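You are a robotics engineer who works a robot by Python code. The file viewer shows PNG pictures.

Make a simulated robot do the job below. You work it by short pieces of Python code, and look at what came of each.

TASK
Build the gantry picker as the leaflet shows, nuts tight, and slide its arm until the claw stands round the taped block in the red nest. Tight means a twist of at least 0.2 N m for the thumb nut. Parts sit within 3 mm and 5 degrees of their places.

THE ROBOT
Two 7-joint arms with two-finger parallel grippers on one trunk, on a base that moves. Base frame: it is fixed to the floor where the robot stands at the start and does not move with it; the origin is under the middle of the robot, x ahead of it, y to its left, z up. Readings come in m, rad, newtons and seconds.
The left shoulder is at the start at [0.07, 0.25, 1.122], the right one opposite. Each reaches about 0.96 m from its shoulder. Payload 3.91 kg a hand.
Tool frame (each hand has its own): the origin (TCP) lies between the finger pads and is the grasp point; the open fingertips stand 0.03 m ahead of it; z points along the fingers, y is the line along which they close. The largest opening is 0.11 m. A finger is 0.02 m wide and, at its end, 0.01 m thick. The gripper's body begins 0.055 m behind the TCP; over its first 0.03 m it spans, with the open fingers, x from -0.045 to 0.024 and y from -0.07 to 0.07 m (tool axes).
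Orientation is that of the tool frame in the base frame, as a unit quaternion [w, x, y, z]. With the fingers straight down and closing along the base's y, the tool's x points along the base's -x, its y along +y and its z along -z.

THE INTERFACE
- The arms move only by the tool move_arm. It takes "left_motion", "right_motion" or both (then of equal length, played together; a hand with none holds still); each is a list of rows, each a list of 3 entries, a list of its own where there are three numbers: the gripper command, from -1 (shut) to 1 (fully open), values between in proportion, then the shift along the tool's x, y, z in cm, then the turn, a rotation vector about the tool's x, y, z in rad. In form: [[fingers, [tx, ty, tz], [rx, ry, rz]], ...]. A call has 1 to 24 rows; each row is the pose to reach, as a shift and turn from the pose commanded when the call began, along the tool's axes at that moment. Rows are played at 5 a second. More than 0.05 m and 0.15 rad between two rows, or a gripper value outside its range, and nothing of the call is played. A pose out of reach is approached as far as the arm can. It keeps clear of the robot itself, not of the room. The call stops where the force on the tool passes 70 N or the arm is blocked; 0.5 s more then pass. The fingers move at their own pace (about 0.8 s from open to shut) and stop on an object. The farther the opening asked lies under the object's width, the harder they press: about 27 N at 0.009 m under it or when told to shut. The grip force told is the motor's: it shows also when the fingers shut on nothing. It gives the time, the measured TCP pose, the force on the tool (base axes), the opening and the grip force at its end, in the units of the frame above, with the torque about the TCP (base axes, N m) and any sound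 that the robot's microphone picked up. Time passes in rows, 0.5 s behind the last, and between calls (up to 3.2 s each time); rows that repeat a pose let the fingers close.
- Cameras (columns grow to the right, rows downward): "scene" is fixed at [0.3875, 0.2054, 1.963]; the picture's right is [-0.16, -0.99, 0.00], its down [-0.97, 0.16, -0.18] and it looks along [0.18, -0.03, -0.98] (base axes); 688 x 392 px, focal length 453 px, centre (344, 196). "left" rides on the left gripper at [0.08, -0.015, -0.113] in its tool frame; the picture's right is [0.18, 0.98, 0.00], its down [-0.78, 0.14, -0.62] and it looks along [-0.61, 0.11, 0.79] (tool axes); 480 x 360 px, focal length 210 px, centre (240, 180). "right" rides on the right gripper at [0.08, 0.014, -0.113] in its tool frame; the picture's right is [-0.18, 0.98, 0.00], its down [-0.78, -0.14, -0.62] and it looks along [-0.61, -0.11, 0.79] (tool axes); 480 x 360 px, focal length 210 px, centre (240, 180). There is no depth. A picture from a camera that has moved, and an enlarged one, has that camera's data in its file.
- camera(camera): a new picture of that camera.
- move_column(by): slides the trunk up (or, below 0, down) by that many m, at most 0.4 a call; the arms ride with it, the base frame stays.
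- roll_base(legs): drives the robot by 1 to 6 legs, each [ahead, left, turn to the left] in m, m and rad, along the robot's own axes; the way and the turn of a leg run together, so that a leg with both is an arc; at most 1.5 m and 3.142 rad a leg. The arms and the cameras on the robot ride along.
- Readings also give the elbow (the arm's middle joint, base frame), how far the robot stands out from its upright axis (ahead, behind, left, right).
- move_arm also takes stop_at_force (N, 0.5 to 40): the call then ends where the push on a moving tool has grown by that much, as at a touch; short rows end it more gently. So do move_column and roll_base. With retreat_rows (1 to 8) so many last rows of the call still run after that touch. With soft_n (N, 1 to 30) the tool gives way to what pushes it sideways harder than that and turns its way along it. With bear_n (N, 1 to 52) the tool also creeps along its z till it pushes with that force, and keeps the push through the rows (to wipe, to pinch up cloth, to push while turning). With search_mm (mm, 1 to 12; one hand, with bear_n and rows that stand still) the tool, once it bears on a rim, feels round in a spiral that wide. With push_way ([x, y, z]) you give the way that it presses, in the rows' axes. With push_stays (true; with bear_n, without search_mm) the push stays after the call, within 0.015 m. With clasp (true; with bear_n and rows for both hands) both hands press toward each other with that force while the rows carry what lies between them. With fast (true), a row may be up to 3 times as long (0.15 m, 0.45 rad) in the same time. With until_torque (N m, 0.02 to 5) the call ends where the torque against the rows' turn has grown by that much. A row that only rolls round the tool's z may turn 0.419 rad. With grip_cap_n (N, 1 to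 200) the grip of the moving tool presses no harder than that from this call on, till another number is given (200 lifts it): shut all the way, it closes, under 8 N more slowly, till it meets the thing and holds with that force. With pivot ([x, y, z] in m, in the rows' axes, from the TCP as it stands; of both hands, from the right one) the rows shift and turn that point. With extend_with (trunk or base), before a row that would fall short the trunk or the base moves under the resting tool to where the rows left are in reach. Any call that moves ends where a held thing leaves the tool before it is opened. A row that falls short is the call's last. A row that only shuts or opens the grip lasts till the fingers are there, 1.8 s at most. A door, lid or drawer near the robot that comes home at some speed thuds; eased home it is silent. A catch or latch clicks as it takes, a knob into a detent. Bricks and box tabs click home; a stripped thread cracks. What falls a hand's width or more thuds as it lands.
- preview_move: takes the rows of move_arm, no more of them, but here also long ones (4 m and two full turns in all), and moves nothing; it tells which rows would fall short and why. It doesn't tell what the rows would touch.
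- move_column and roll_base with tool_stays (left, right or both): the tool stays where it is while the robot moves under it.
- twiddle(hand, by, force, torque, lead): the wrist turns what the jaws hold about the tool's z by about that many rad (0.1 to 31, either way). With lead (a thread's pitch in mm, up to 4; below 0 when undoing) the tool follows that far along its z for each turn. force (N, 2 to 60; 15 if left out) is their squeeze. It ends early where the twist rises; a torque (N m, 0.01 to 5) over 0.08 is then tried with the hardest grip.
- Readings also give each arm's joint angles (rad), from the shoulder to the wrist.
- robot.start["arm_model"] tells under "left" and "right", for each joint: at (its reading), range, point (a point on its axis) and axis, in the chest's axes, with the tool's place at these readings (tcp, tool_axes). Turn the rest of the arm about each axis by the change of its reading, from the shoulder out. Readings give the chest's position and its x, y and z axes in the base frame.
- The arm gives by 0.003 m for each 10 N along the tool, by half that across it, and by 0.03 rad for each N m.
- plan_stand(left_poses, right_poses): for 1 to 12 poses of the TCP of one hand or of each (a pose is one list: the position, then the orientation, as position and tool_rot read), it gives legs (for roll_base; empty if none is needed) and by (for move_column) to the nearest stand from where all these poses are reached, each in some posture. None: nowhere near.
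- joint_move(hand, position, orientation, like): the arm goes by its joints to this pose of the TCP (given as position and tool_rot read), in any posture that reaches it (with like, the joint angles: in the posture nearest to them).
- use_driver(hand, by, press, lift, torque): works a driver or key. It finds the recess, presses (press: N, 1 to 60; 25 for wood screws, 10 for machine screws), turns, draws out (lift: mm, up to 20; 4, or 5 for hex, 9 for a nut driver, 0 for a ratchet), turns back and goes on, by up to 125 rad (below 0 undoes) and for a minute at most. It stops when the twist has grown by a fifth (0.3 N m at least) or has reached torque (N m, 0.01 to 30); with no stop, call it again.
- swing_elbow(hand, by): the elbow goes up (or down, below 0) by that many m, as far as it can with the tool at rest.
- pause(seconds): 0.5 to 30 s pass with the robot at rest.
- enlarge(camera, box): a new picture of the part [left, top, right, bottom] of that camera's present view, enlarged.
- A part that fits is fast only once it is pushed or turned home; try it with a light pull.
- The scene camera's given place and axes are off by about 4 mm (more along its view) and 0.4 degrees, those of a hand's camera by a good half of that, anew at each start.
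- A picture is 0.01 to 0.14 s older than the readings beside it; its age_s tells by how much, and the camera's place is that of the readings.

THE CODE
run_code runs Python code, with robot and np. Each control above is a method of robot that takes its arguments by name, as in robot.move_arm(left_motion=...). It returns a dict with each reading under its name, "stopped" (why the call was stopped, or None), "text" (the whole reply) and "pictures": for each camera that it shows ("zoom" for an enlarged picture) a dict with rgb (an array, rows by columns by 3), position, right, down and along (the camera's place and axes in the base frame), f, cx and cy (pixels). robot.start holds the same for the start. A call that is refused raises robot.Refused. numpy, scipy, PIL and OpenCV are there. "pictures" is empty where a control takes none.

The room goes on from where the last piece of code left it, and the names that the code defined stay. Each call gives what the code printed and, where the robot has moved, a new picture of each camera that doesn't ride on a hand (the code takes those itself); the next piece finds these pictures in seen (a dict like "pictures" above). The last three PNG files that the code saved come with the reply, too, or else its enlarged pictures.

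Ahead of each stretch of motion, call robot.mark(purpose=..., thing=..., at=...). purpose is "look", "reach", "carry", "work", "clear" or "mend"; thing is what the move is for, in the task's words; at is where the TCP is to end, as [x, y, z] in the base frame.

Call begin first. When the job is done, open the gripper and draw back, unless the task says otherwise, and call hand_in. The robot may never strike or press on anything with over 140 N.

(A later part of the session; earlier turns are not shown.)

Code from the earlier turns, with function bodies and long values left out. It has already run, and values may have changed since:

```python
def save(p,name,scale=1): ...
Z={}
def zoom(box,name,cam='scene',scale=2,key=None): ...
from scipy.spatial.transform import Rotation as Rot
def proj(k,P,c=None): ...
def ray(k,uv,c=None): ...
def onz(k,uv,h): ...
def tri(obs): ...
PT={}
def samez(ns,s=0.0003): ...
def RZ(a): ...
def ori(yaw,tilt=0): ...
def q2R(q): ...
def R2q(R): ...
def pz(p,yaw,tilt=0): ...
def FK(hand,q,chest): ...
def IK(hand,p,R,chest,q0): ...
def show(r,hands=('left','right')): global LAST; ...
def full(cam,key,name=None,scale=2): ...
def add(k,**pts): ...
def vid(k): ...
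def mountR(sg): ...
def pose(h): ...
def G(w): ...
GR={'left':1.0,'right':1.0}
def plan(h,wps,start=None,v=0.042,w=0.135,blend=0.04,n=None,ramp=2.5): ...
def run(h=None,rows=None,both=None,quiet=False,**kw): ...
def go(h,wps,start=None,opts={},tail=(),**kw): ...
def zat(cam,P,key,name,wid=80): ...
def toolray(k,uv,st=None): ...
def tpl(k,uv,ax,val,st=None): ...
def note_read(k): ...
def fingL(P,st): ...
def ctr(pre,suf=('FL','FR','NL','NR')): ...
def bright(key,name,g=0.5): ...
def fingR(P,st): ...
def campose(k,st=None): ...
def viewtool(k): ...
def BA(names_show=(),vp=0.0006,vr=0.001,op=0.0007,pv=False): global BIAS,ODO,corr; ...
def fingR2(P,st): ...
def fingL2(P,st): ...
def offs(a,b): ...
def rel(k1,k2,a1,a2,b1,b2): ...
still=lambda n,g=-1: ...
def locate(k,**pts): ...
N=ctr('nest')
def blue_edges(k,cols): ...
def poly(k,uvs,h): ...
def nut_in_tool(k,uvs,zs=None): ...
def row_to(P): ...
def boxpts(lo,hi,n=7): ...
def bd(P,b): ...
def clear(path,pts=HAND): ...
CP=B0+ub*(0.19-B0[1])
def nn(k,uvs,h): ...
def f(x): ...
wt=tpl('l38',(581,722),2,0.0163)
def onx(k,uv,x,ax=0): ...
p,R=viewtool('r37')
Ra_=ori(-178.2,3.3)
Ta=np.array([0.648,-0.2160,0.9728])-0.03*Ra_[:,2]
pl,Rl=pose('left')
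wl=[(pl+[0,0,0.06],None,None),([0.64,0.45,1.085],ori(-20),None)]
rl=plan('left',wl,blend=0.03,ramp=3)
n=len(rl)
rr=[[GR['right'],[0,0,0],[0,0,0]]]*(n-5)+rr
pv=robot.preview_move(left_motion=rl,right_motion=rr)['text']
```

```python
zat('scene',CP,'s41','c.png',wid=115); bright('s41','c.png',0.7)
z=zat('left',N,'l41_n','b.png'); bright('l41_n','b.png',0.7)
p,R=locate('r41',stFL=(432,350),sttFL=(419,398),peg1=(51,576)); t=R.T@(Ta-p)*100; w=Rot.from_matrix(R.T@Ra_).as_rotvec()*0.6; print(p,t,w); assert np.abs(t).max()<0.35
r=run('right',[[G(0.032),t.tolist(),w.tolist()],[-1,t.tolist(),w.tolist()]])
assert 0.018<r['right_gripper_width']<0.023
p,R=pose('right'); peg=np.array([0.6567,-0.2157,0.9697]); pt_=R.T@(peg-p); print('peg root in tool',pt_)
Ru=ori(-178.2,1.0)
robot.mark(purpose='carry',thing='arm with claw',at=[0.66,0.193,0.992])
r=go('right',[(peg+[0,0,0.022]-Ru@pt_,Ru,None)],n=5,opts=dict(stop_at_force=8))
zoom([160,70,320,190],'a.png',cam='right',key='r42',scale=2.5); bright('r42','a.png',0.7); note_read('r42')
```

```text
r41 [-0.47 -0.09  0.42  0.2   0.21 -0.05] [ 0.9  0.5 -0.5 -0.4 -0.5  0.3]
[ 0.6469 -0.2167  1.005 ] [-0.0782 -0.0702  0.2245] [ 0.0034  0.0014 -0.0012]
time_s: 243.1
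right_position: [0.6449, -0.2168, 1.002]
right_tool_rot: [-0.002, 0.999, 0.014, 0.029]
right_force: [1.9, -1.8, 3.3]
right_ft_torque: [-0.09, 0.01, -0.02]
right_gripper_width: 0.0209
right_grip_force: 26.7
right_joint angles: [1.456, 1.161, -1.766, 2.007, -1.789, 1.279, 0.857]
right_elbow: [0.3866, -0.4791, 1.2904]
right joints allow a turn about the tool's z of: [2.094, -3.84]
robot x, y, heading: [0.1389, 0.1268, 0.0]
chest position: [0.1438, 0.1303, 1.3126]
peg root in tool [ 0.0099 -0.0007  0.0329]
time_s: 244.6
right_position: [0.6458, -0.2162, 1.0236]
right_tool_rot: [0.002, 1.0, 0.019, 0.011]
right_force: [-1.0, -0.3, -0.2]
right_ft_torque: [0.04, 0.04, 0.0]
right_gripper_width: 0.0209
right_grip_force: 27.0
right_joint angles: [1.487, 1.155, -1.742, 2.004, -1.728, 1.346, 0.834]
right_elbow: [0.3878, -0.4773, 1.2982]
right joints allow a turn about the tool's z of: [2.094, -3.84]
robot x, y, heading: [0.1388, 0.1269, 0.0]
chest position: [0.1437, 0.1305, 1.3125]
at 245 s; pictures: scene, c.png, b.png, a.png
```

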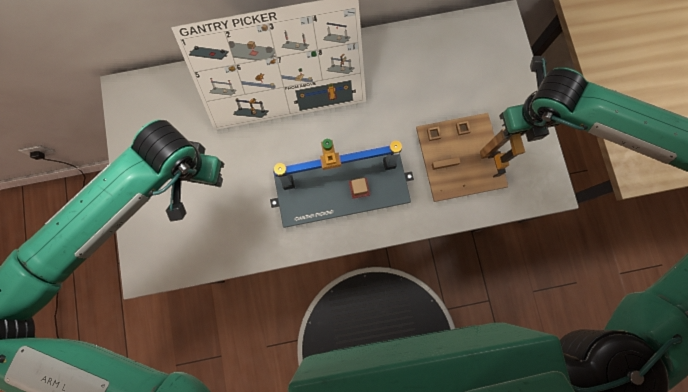

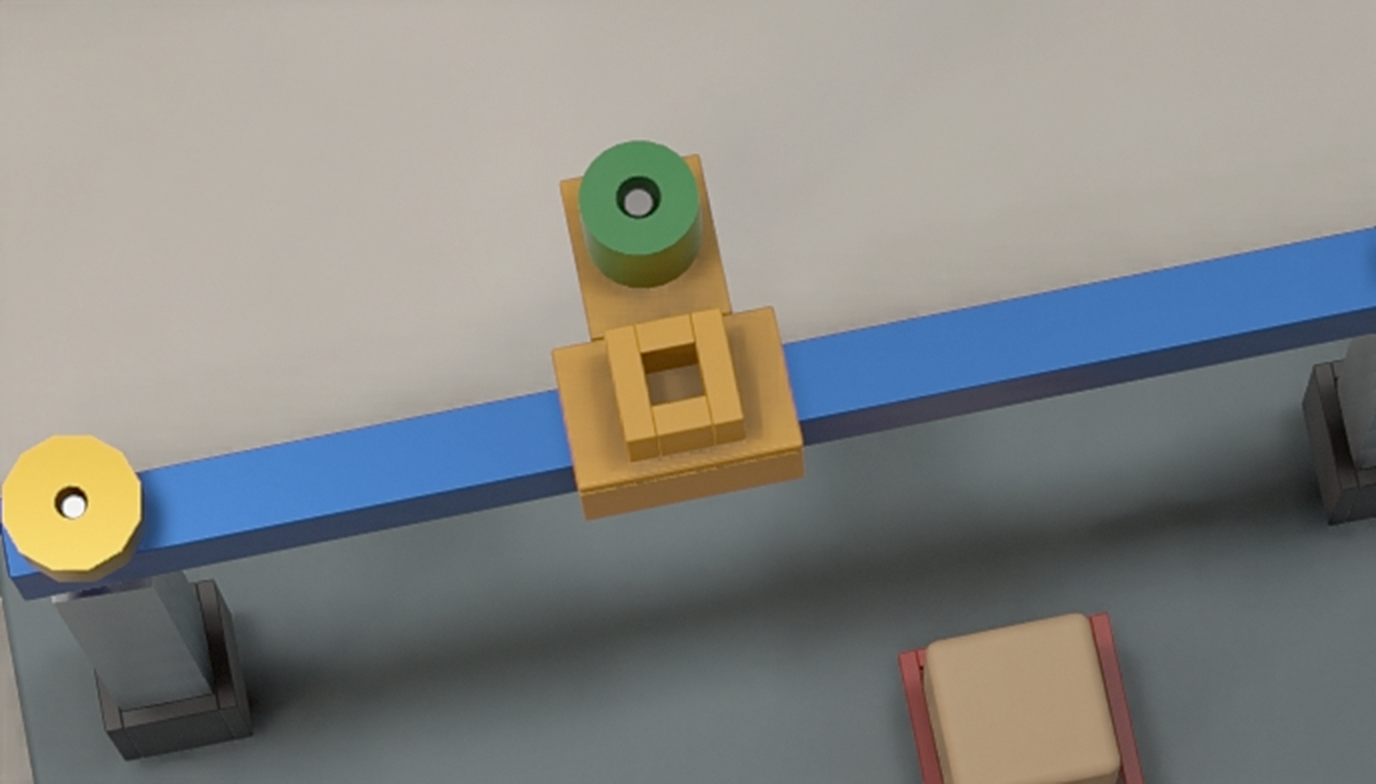

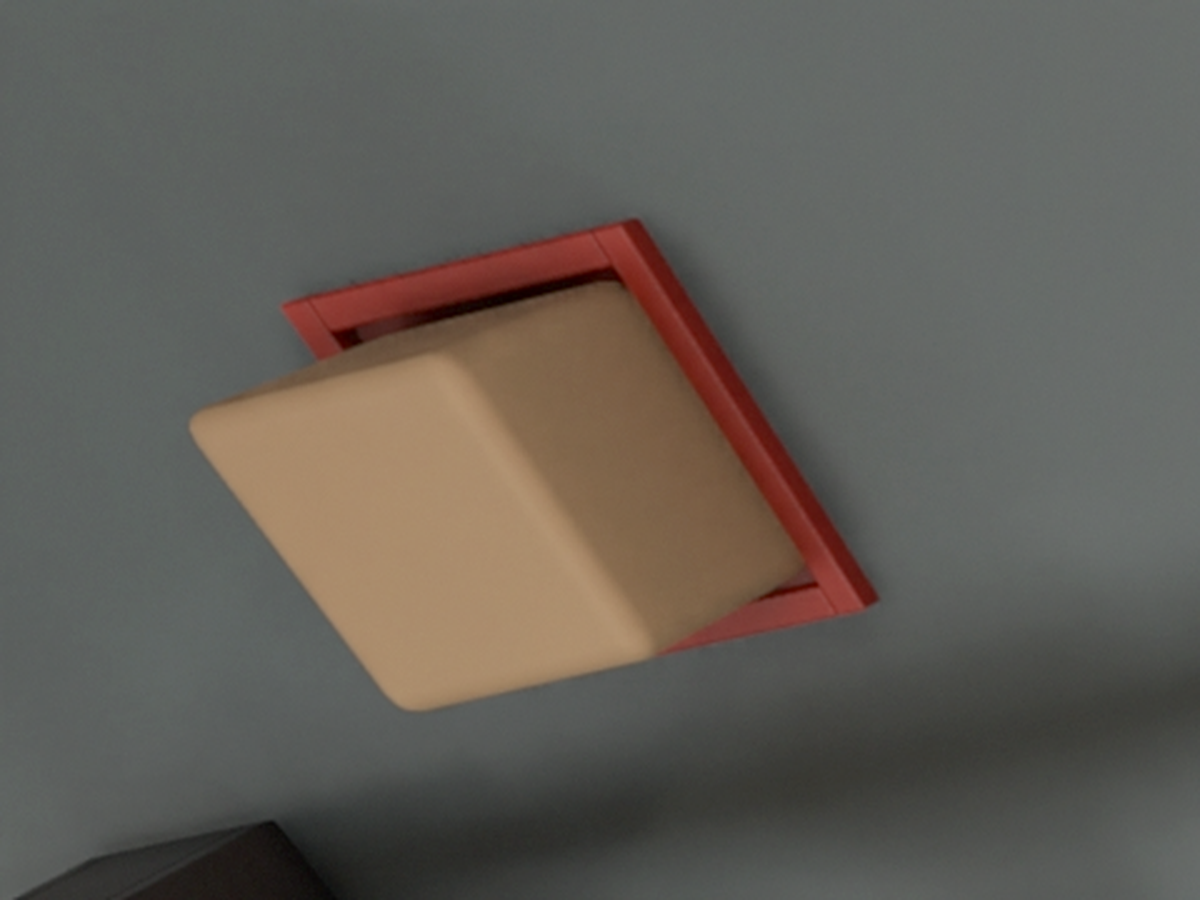

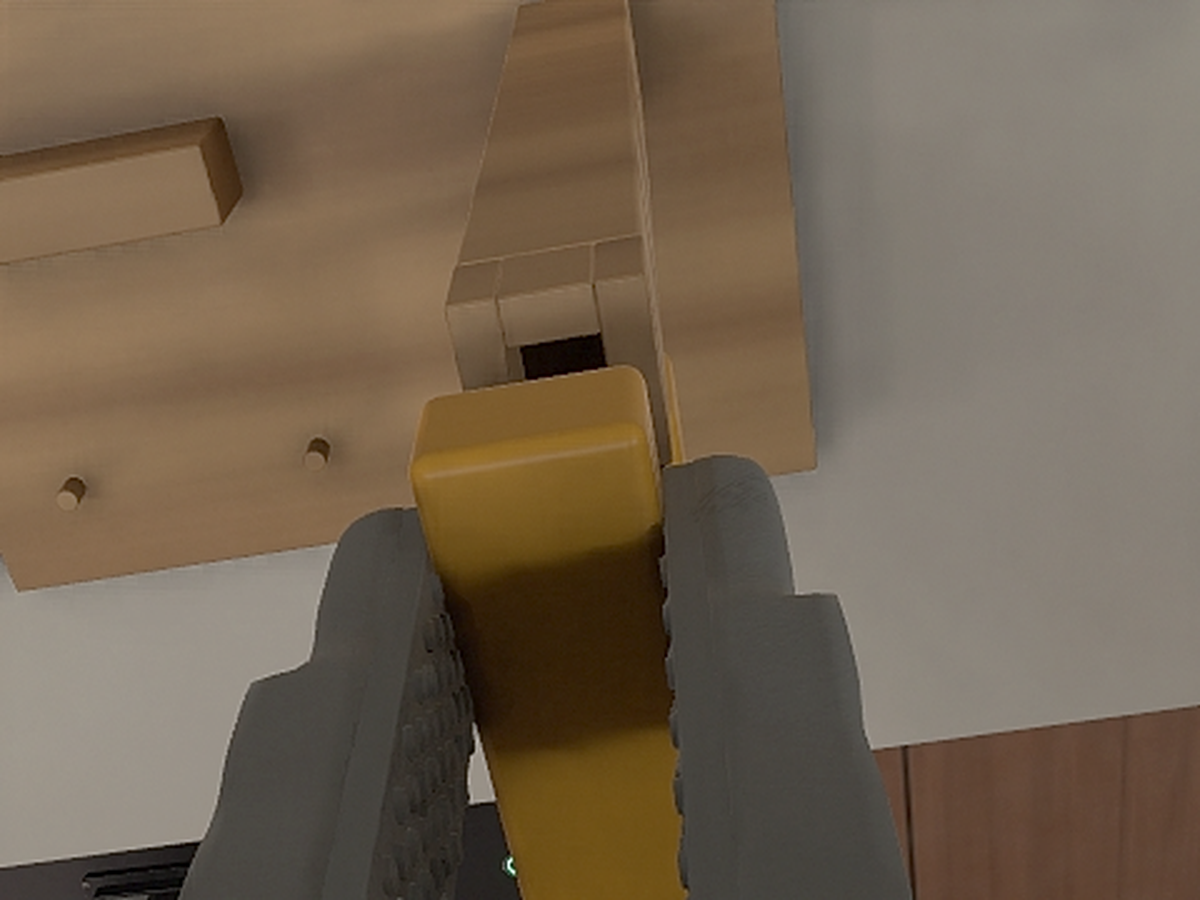

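```python
print(pose('right')); print(pose('left'))
full('scene','s43','a.png'); full('right','r43','b.png'); full('left','l43','c.png')
```

```text
(array([ 0.6458, -0.2162,  1.0236]), array([[ 0.999 ,  0.0379,  0.0221],
       [ 0.038 , -0.9993, -0.0036],
       [ 0.0219,  0.0044, -0.9998]]))
(array([0.6384, 0.4496, 1.0839]), array([[-0.9402,  0.3408,  0.    ],
       [ 0.3408,  0.9402,  0.    ],
       [ 0.    ,  0.    , -1.    ]]))
at 245 s; pictures: a.png, b.png, c.png
```

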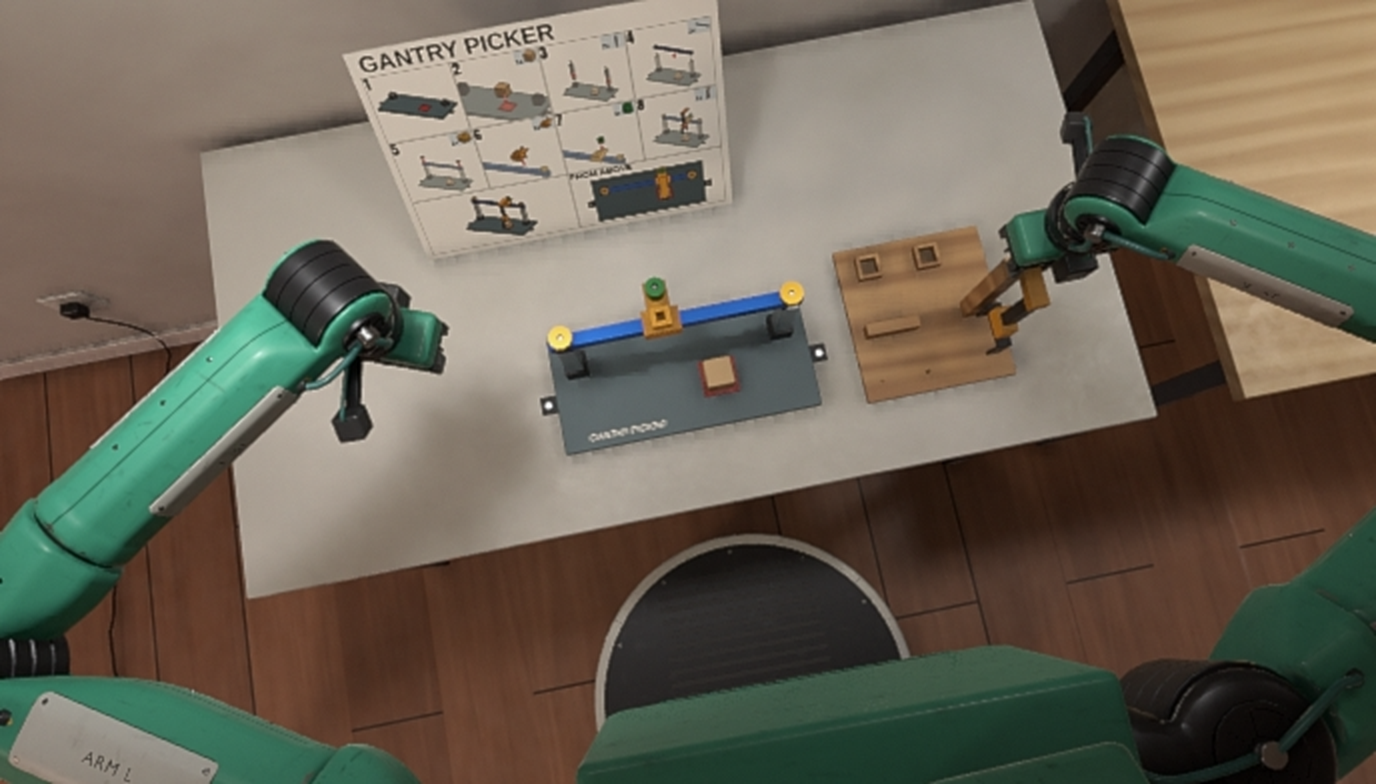

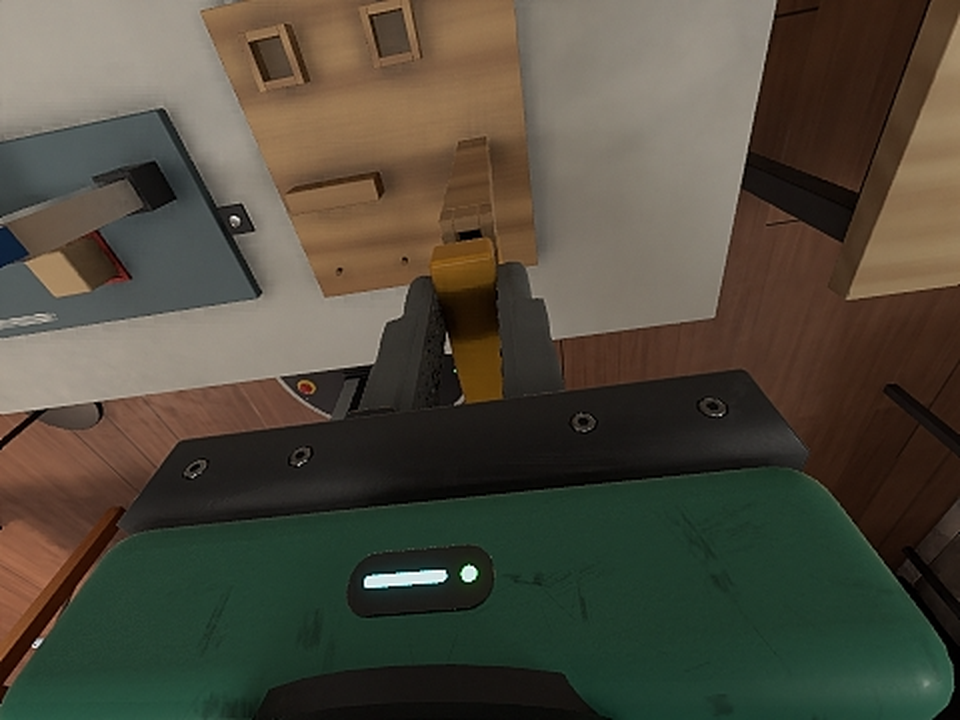

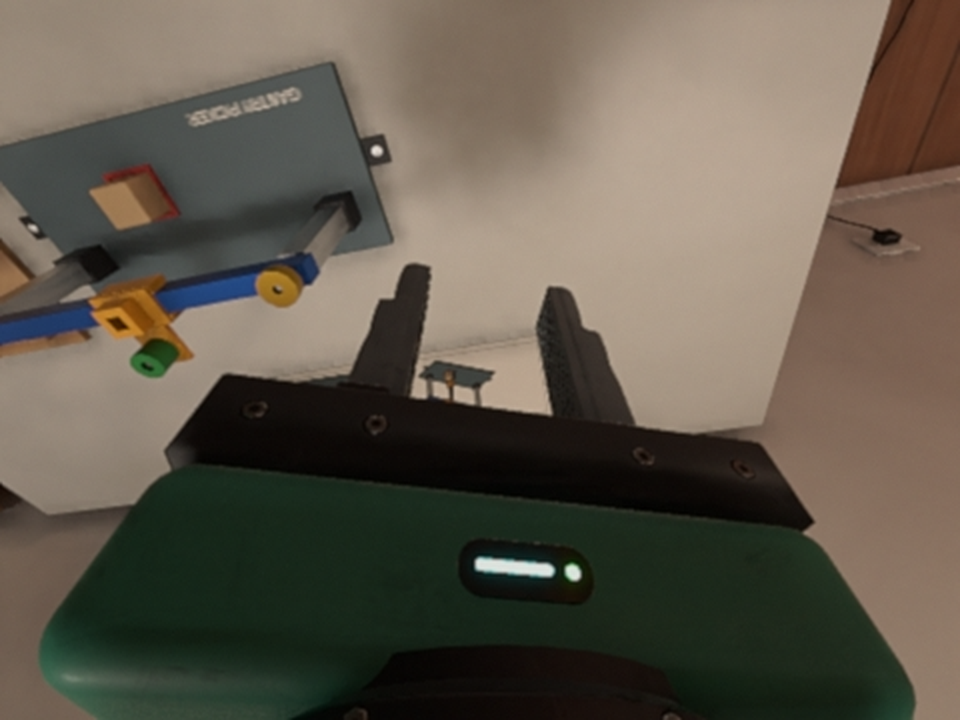

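```python
zat('scene',[0.63,-0.216,0.92],'s43a','a.png',wid=115)
zat('scene',[0.95,0.13,0.86],'s43l','b.png',wid=115)
Rg=ori(-178.15,0); print(Rg)
SC=np.array([0.6685,0.193,0.9585])
hov=SC+[0,0,0.012+0.008]-Rg@np.array([pt_[0],0,pt_[2]]); print(hov,pt_)
wps=[([0.646,-0.205,1.047],None,-1),([0.647,0.10,1.047],Rg,-1),([hov[0],hov[1],1.040],Rg,-1),(hov,Rg,-1)]
rows=plan('right',wps,v=0.032,blend=0.03,ramp=4)
for p,R in plan.path: print(p)
print(robot.preview_move(right_motion=rows)['text'])
```

```text
[[ 0.9995  0.0323  0.    ]
 [ 0.0323 -0.9995  0.    ]
 [ 0.      0.     -1.    ]]
[0.6586 0.1927 1.0114] [ 0.0099 -0.0007  0.0329]
[ 0.6458 -0.2145  1.0271]
[ 0.6459 -0.2093  1.0377]
[ 0.646 -0.193  1.047]
[ 0.6461 -0.1655  1.047 ]
[ 0.6462 -0.1336  1.047 ]
[ 0.6463 -0.1016  1.047 ]
[ 0.6464 -0.0696  1.047 ]
[ 0.6465 -0.0376  1.047 ]
[ 0.6467 -0.0056  1.047 ]
[0.6468 0.0264 1.047 ]
[0.6469 0.0584 1.047 ]
[0.6474 0.0904 1.0467]
[0.6498 0.1223 1.0453]
[0.6537 0.1539 1.0429]
[0.6571 0.1811 1.0407]
[0.6586 0.1926 1.0271]
[0.6586 0.1927 1.0154]
[0.6586 0.1927 1.0114]
every row is in reach
at 245 s; pictures: scene, a.png, b.png
```

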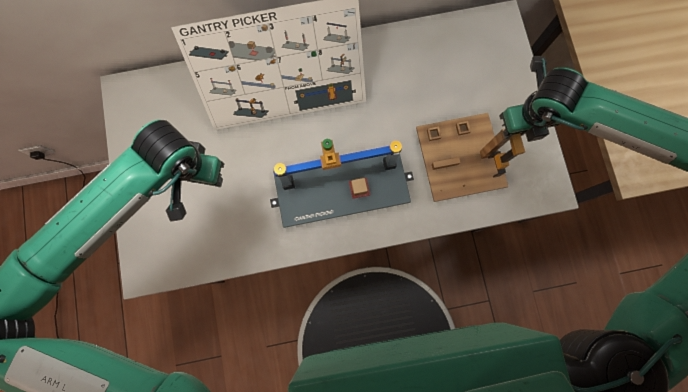

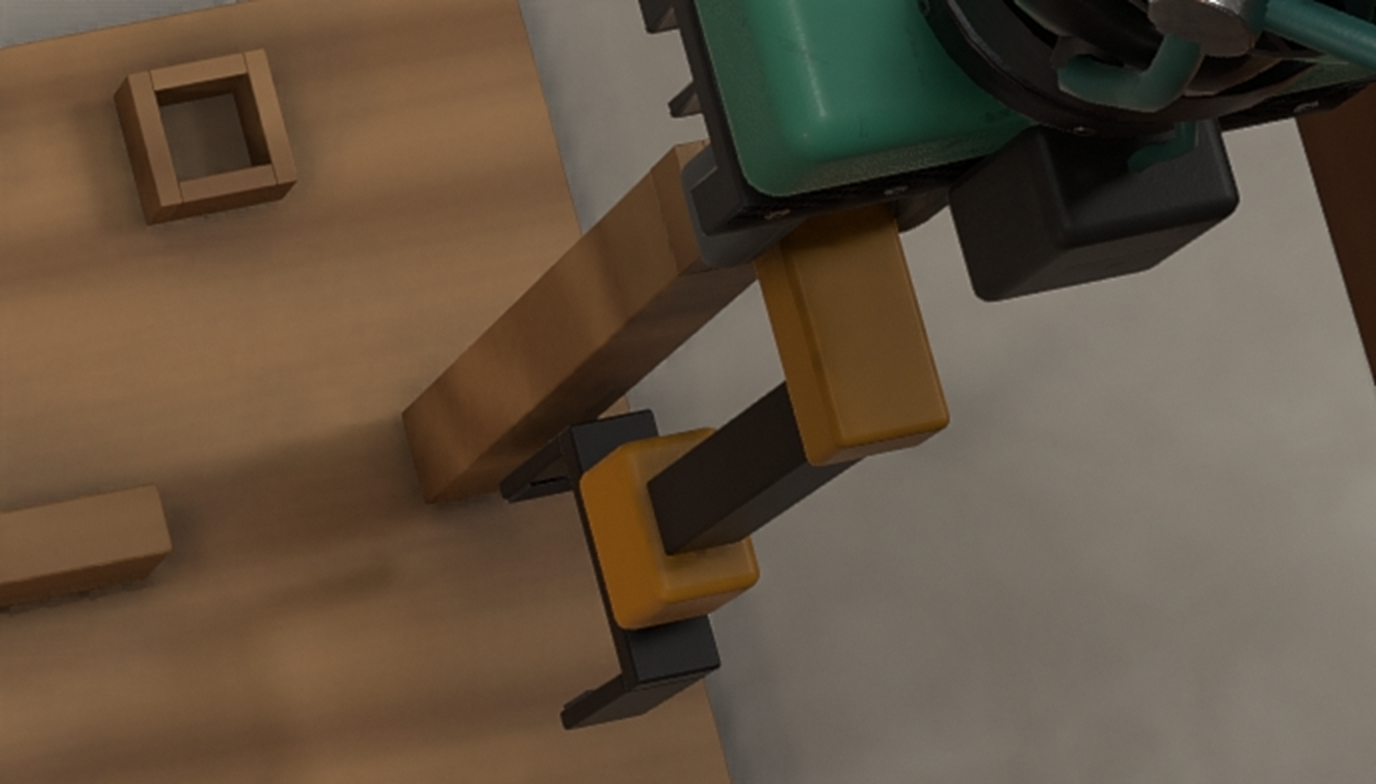

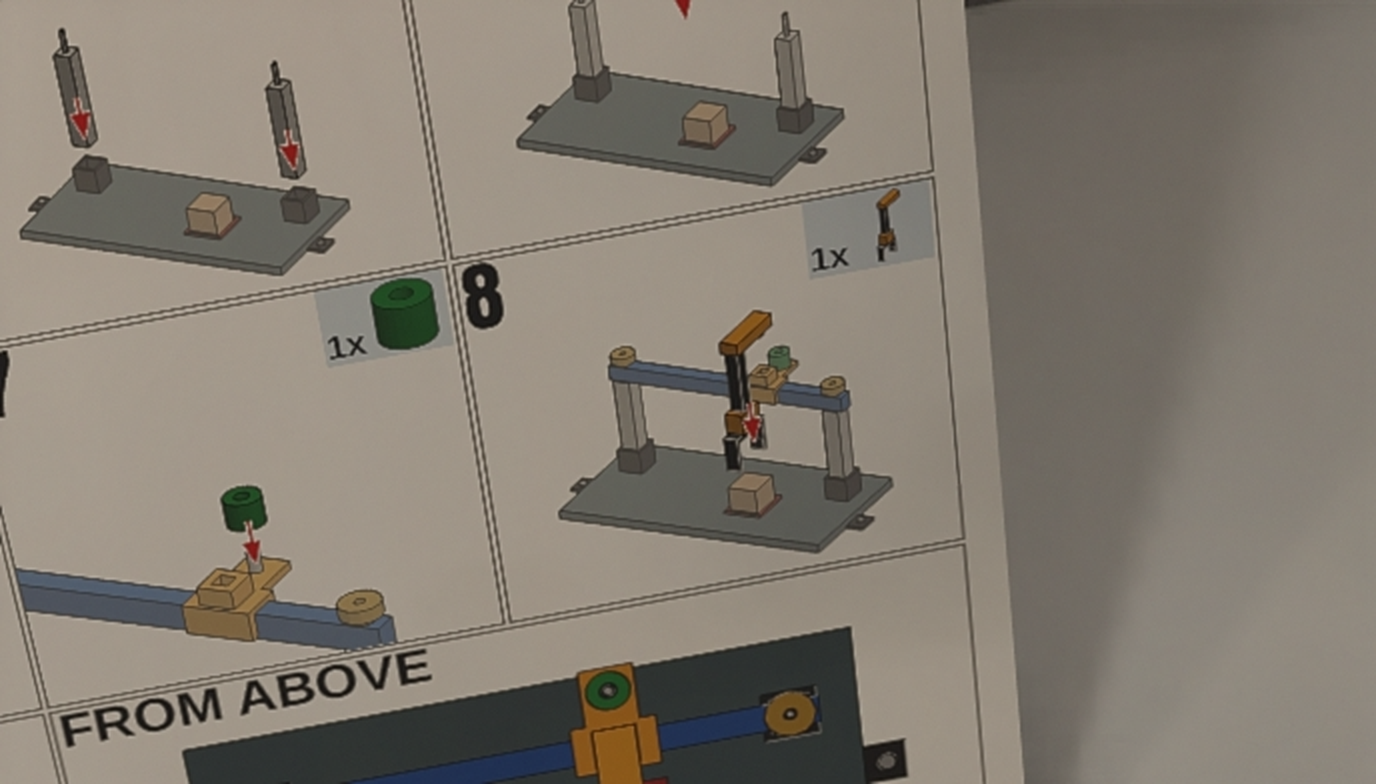

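```python
hov[2]=1.013
robot.mark(purpose='carry',thing='arm with claw',at=[float(hov[0]),float(hov[1]),0.9915])
wps=[([0.6452,-0.2155,1.050],None,-1),([0.647,0.10,1.048],Rg,-1),([hov[0],hov[1],1.042],Rg,-1),(hov,Rg,-1)]
r=go('right',wps,v=0.030,blend=0.03,ramp=5)
print(r['text'])
zat('left',[0.66,0.193,0.965],'l44_c','a.png',wid=80)
zat('right',[0.668,0.193,0.965],'r44_c','b.png',wid=120)
full('left','l44','c.png')
```

```text
time_s: 249.7
right_position: [0.6605, 0.1926, 1.0141]
right_tool_rot: [-0.001, 1.0, 0.017, -0.003]
right_force: [-0.1, 0.7, -0.1]
right_ft_torque: [0.0, 0.03, -0.01]
right_gripper_width: 0.0209
right_grip_force: 27.3
right_joint angles: [1.443, 0.182, -1.696, 1.641, -1.703, 1.429, 1.443]
right_elbow: [0.6061, -0.1703, 1.2595]
right joints allow a turn about the tool's z of: [1.571, -4.363]
robot x, y, heading: [0.1389, 0.1269, 0.0]
chest position: [0.1445, 0.1329, 1.3144]
time_s: 249.7
left_position: [0.6388, 0.4511, 1.0831]
left_tool_rot: [0.0, 0.173, 0.985, -0.001]
left_force: [-0.4, 0.2, -0.2]
left_ft_torque: [0.0, 0.01, -0.03]
left_gripper_width: 0.0437
left_grip_force: 0.1
left_joint angles: [1.379, 1.127, -1.447, 2.058, -1.669, 1.562, -2.564]
left_elbow: [0.3943, 0.7345, 1.2771]
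right_position: [0.6605, 0.1926, 1.0141]
right_tool_rot: [-0.001, 1.0, 0.017, -0.003]
right_force: [-0.1, 0.7, -0.1]
right_ft_torque: [0.0, 0.03, -0.01]
right_gripper_width: 0.0209
right_grip_force: 27.3
right_joint angles: [1.443, 0.182, -1.696, 1.641, -1.703, 1.429, 1.443]
right_elbow: [0.6061, -0.1703, 1.2595]
right joints allow a turn about the tool's z of: [1.571, -4.363]
trunk travel left (down, up): [-0.749, 0.191]
robot x, y, heading: [0.1389, 0.1269, 0.0]
stands out: [0.63, 0.29, 0.68, 0.364]
chest position: [0.1445, 0.1329, 1.3144]
chest axes: [[1.0, 0.001, -0.0039], [-0.001, 1.0, -0.0015], [0.0039, 0.0015, 1.0]]
at 250 s; pictures: scene, a.png, b.png, c.png
```

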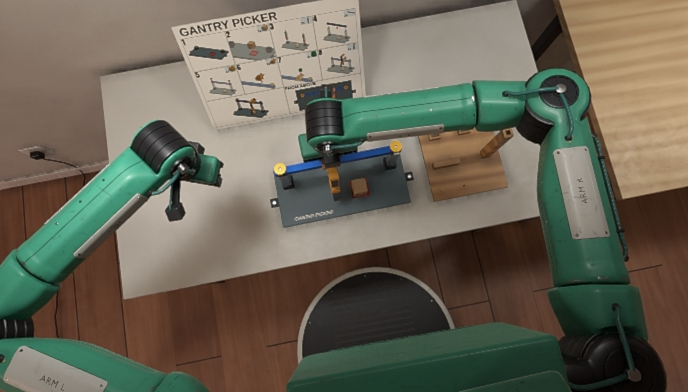

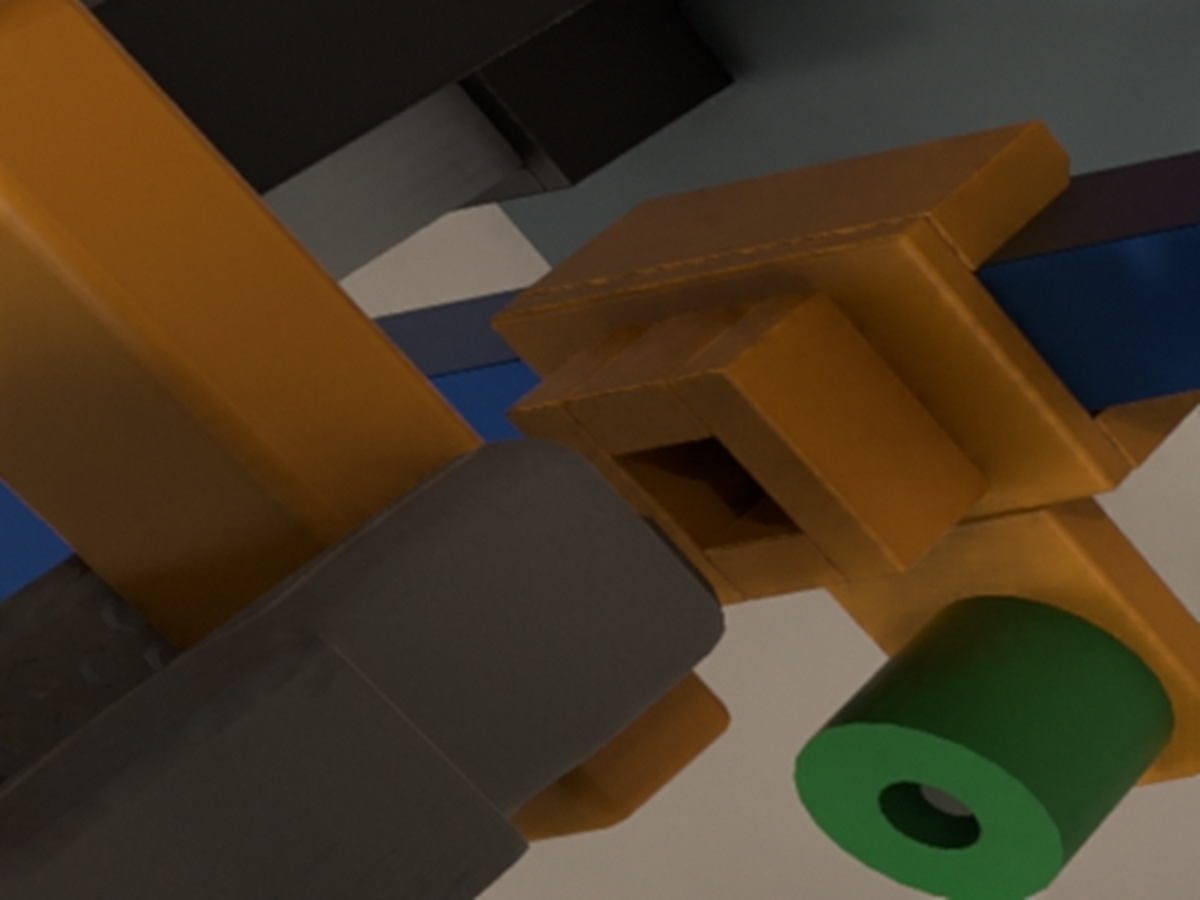

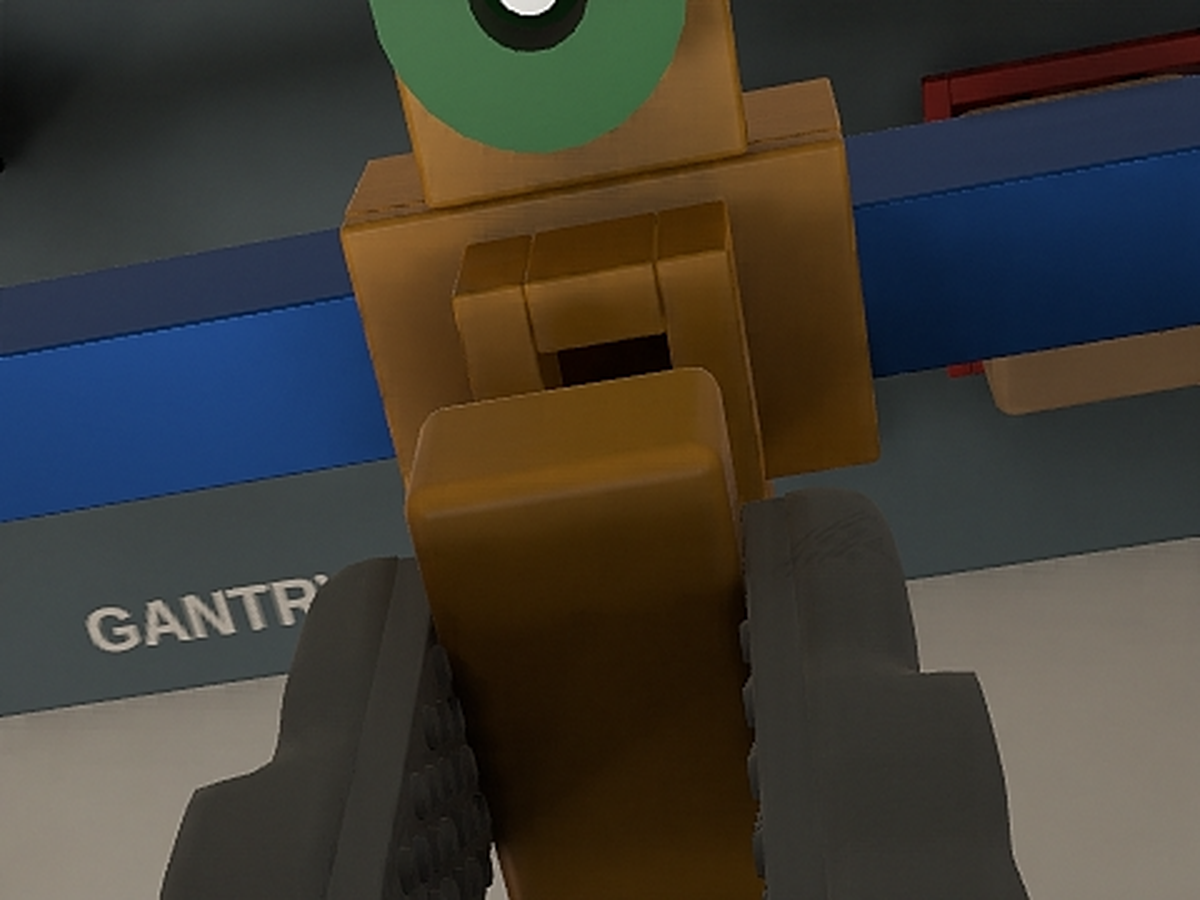

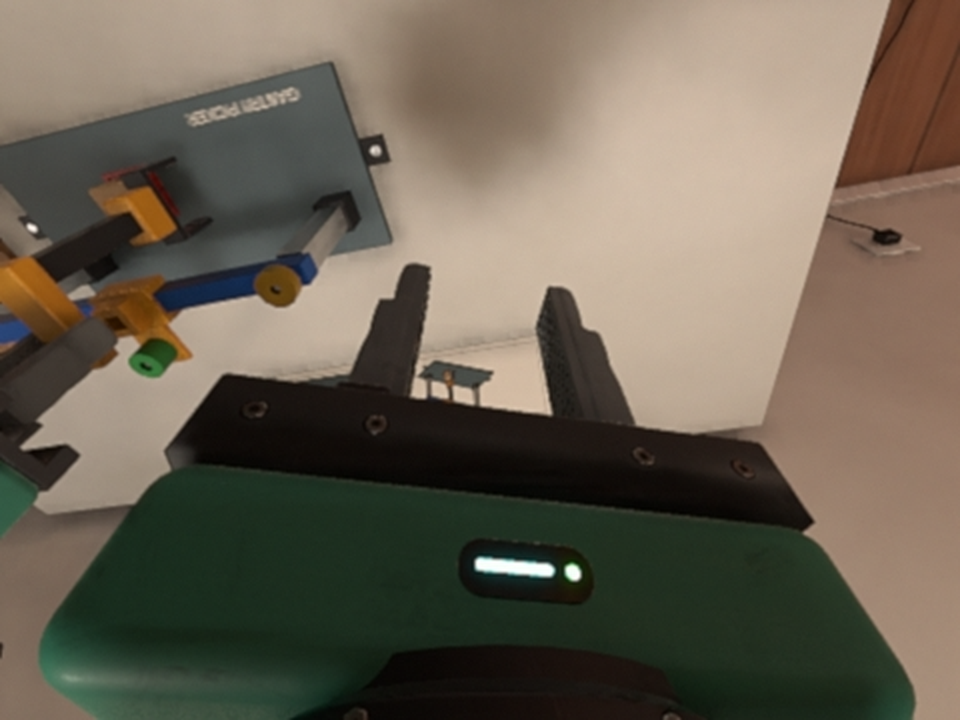

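```python
for zz in (0.0545,0.0556,0.057):
    a={n:tpl('r44_c',uv,2,zz) for n,uv in dict(FL=(454,296),FR=(728,250),hL=(538,352),hR=(666,332),eR=(764,470),eL=(473,398)).items()}
    print(zz,{k:np.round(v*1000,1) for k,v in a.items()})
print({k:PT[k] for k in ('kNR','kNL','kFL','kFR')})
for n,uv in dict(bL=(428,410),bR=(712,365)).items(): print(n,tpl('r44_c',uv,2,0.0320))
p,R=pose('right')
for n,(sx,sy) in dict(NL=(-1,-1),FL=(1,-1)).items():
    print(n,proj('l44_c',p+R@np.array([0.0099+sx*0.0052,sy*0.0052,0.0449])))
for n,uv in dict(NR=(507,412),NL=(727,368),FL=(905,571),hNR=(613,456),hNL=(715,436),hFL=(803,532),hFR=(703,551)).items(): print(n,onz('l44_c',uv,0.9585))
zat('left',[0.668,0.198,0.965],'l44_d','a.png',wid=40)
zat('scene',[0.62,0.17,0.88],'s44','b.png',wid=115)
zat('left',[0.62,0.185,0.85],'l44_n','c.png',wid=90)
```

```text
0.0545 {'FL': array([20.1, -9.8, 54.5]), 'FR': array([20. , 12.6, 54.5]), 'hL': array([14.4, -4.1, 54.5]), 'hR': array([14.3,  6.6, 54.5]), 'eR': array([ 1. , 12.7, 54.5]), 'eL': array([ 11.5, -10.2,  54.5])}
0.0556 {'FL': array([ 19.8, -10. ,  55.6]), 'FR': array([19.6, 12.5, 55.6]), 'hL': array([14. , -4.2, 55.6]), 'hR': array([13.9,  6.5, 55.6]), 'eR': array([ 0.5, 12.7, 55.6]), 'eL': array([ 11.1, -10.4,  55.6])}
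0.057 {'FL': array([ 19.3, -10.2,  57. ]), 'FR': array([19.1, 12.5, 57. ]), 'hL': array([13.5, -4.4, 57. ]), 'hR': array([13.3,  6.4, 57. ]), 'eR': array([-0.1, 12.7, 57. ]), 'eL': array([ 10.5, -10.6,  57. ])}
{'kNR': array([0.6565, 0.1811, 0.9585]), 'kNL': array([0.6557, 0.2041, 0.9584]), 'kFL': array([0.6784, 0.2049, 0.9581]), 'kFR': array([0.6793, 0.1821, 0.9585])}
bL [ 0.02   -0.0099  0.032 ]
bR [0.0198 0.0108 0.032 ]
NL [663.8068 520.3189]
FL [749.2557 615.4986]
NR [0.6571 0.1799 0.9585]
NL [0.6563 0.2025 0.9585]
FL [0.6785 0.2039 0.9585]
hNR [0.6628 0.186  0.9585]
hNL [0.6625 0.1966 0.9585]
hFL [0.6731 0.1974 0.9585]
hFR [0.6734 0.1869 0.9585]
at 250 s; pictures: a.png, b.png, c.png
```

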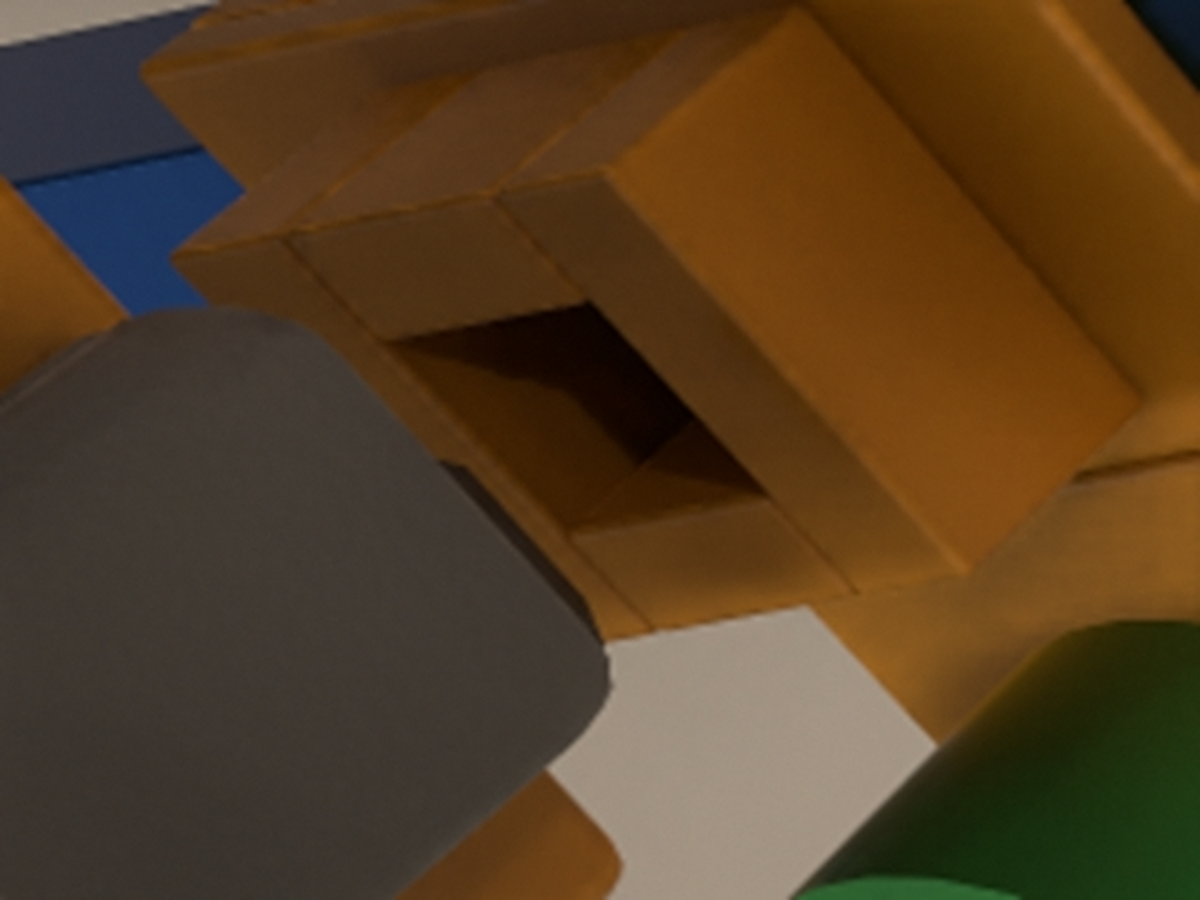

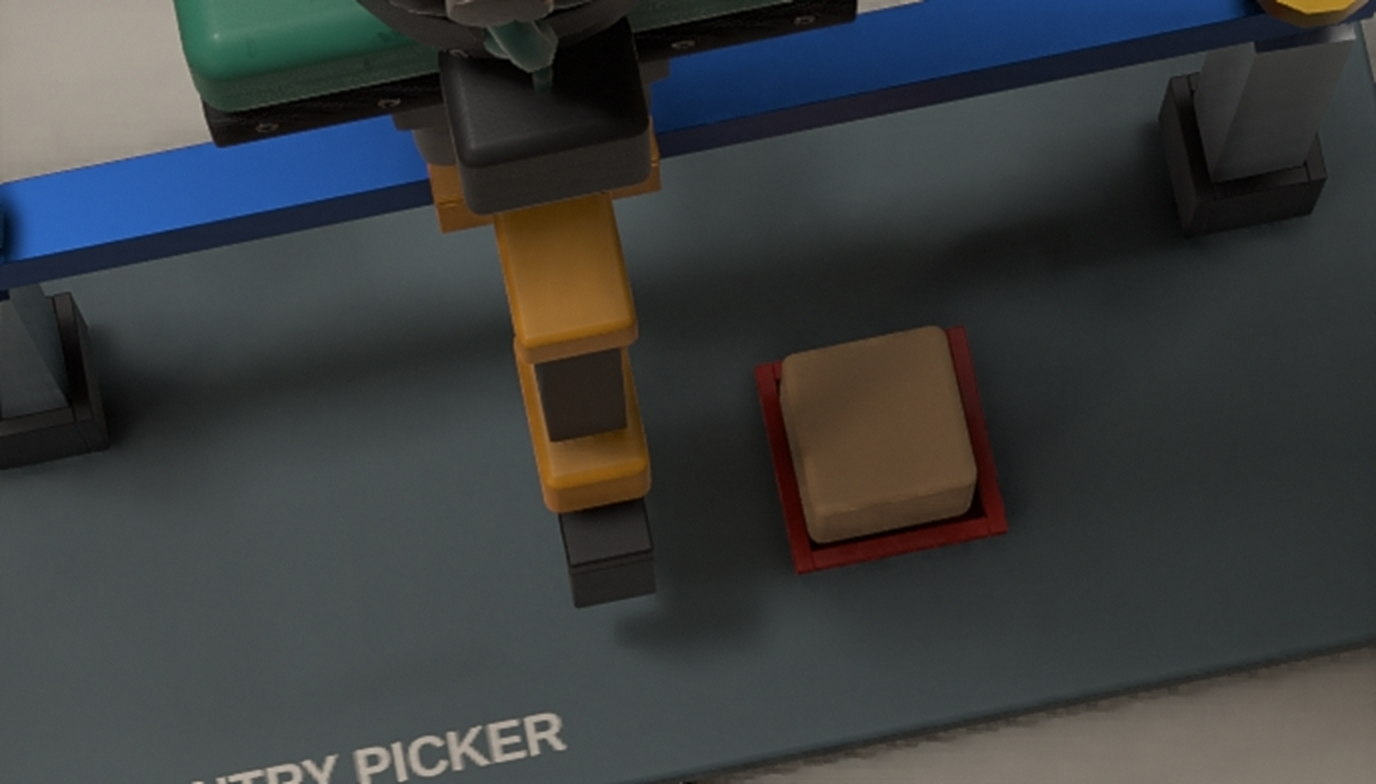

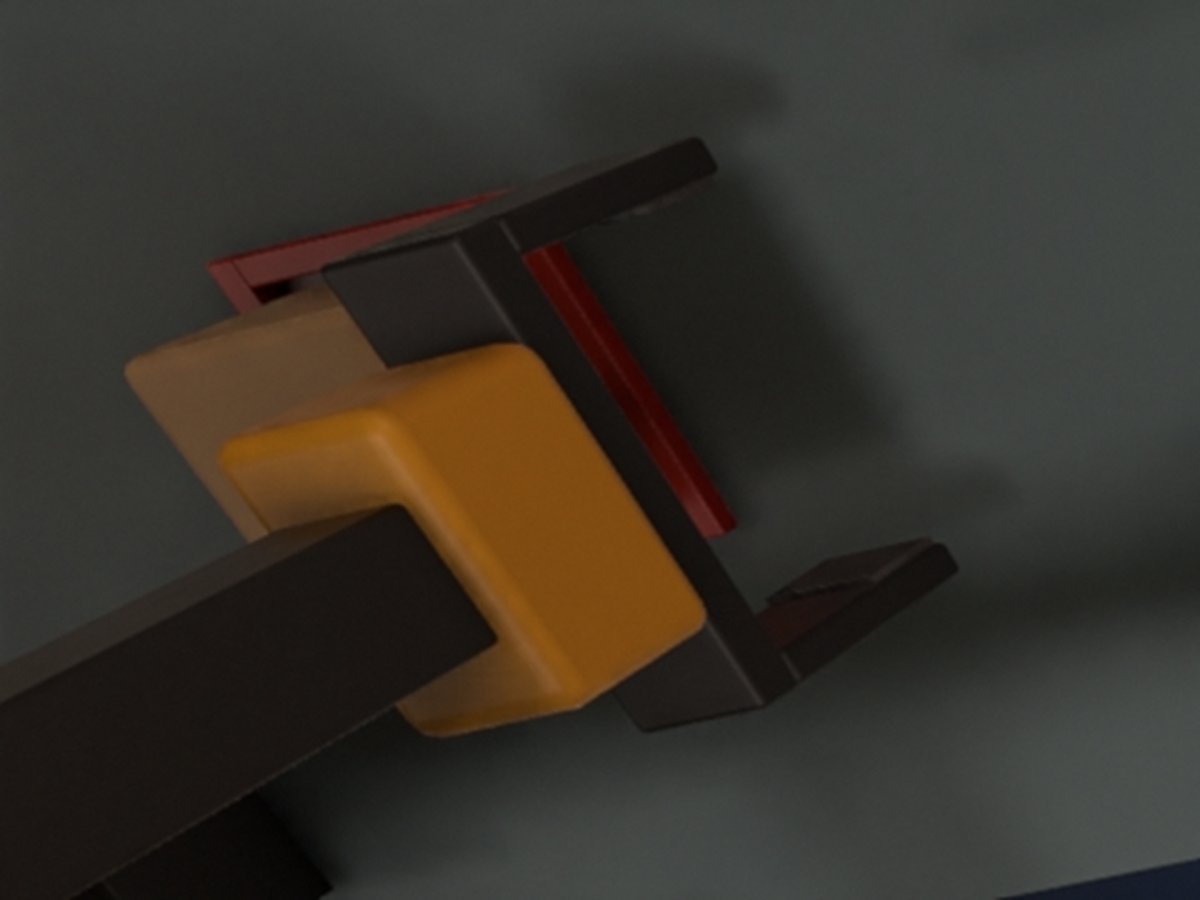

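```python
h={n:onz('l44_d',uv,0.9585) for n,uv in dict(hNR=(383,340),hNL=(590,301),hFL=(767,496),hFR=(566,531)).items()}
print(h)
for dy in (0,0.0005,0.001):
    a=onx('l44_d',(462,462),h['hNL'][1]+dy,1); b=onx('l44_d',(594,620),h['hFL'][1]+dy,1); print(dy,a,b,(a+b)/2-(h['hNL']+h['hFL'])/2)
bright('l44_d','a.png',0.5) if False else None
from PIL import Image
im=Z['l44_d']['rgb'].astype(float); im=np.clip(im*2.6,0,255).astype('uint8')[160:290,150:290]
Image.fromarray(im).resize((140*7,130*7),Image.BICUBIC).save('a.png')
```

```text
{'hNR': array([0.6627, 0.1859, 0.9585]), 'hNL': array([0.6624, 0.1966, 0.9585]), 'hFL': array([0.6732, 0.1974, 0.9585]), 'hFR': array([0.6734, 0.1869, 0.9585])}
0 [0.6644 0.1966 0.9686] [0.6725 0.1974 0.9694] [0.0007 0.     0.0105]
0.0005 [0.6642 0.1971 0.9691] [0.6723 0.1979 0.9698] [0.0005 0.0005 0.0109]
0.001 [0.664  0.1976 0.9695] [0.6721 0.1984 0.9702] [0.0003 0.001  0.0114]
at 250 s; pictures: a.png
```

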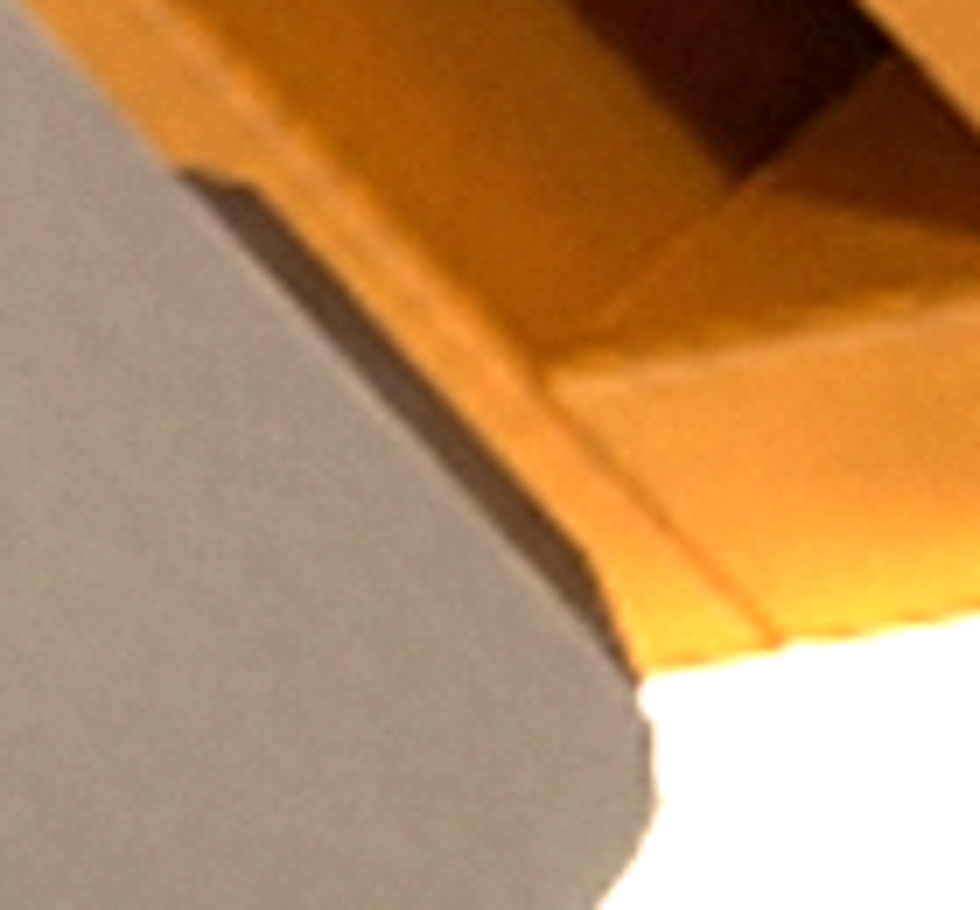

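```python
robot.mark(purpose='carry',thing='arm with claw',at=[0.6588,0.192,0.9915])
rows=[[-1,[x/10,y/10,z/10],[0,0,0]] for x,y,z in [(-0.6,0.4,3),(-1.1,0.7,7),(-1.1,0.7,10.5),(-1.2,0.7,13.5),(-1.4,0.7,16.5),(-1.6,0.7,19),(-1.7,0.7,21),(-1.7,0.7,22.5),(-1.7,0.7,24),(-1.7,0.7,25.5),(-1.7,0.7,27)]]
r=run('right',rows,stop_at_force=10); print(r['stopped'], r['text'][-300:])
zat('left',[0.66,0.193,0.965],'l45_c','a.png',wid=80)
zat('right',[0.668,0.193,0.965],'r45_c','b.png',wid=120)
zat('left',[0.62,0.185,0.83],'l45_n','c.png',wid=90)
```

```text
time_s: 252.8
right_position: [0.6587, 0.1923, 0.9919]
right_tool_rot: [-0.001, 1.0, 0.016, -0.001]
right_force: [-0.1, 0.0, -0.3]
right_ft_torque: [0.01, -0.04, -0.01]
right_gripper_width: 0.0209
right_grip_force: 27.0
right_joint angles: [1.424, 0.176, -1.731, 1.632, -1.73, 1.393, 1.447]
right_elbow: [0.6013, -0.168, 1.2517]
right joints allow a turn about the tool's z of: [1.571, -4.363]
robot x, y, heading: [0.1389, 0.1269, 0.0]
chest position: [0.1446, 0.1307, 1.3133]
heard: snap
stopped in row 11 (right hand): the force on the tool changed by as much as was asked; the commanded pose now lies on the row's line, as far along as the tool got
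stopped in row 11 (right hand): the force on the tool changed by as much as was asked; the commanded pose now lies on the row's line, as far along as the tool got ]
chest position: [0.1446, 0.1307, 1.3133]
chest axes: [[1.0, 0.001, -0.0038], [-0.001, 1.0, -0.0014], [0.0038, 0.0014, 1.0]]
heard: snap
stopped in row 11 (right hand): the force on the tool changed by as much as was asked; the commanded pose now lies on the row's line, as far along as the tool got
at 253 s; pictures: scene, a.png, b.png, c.png
```

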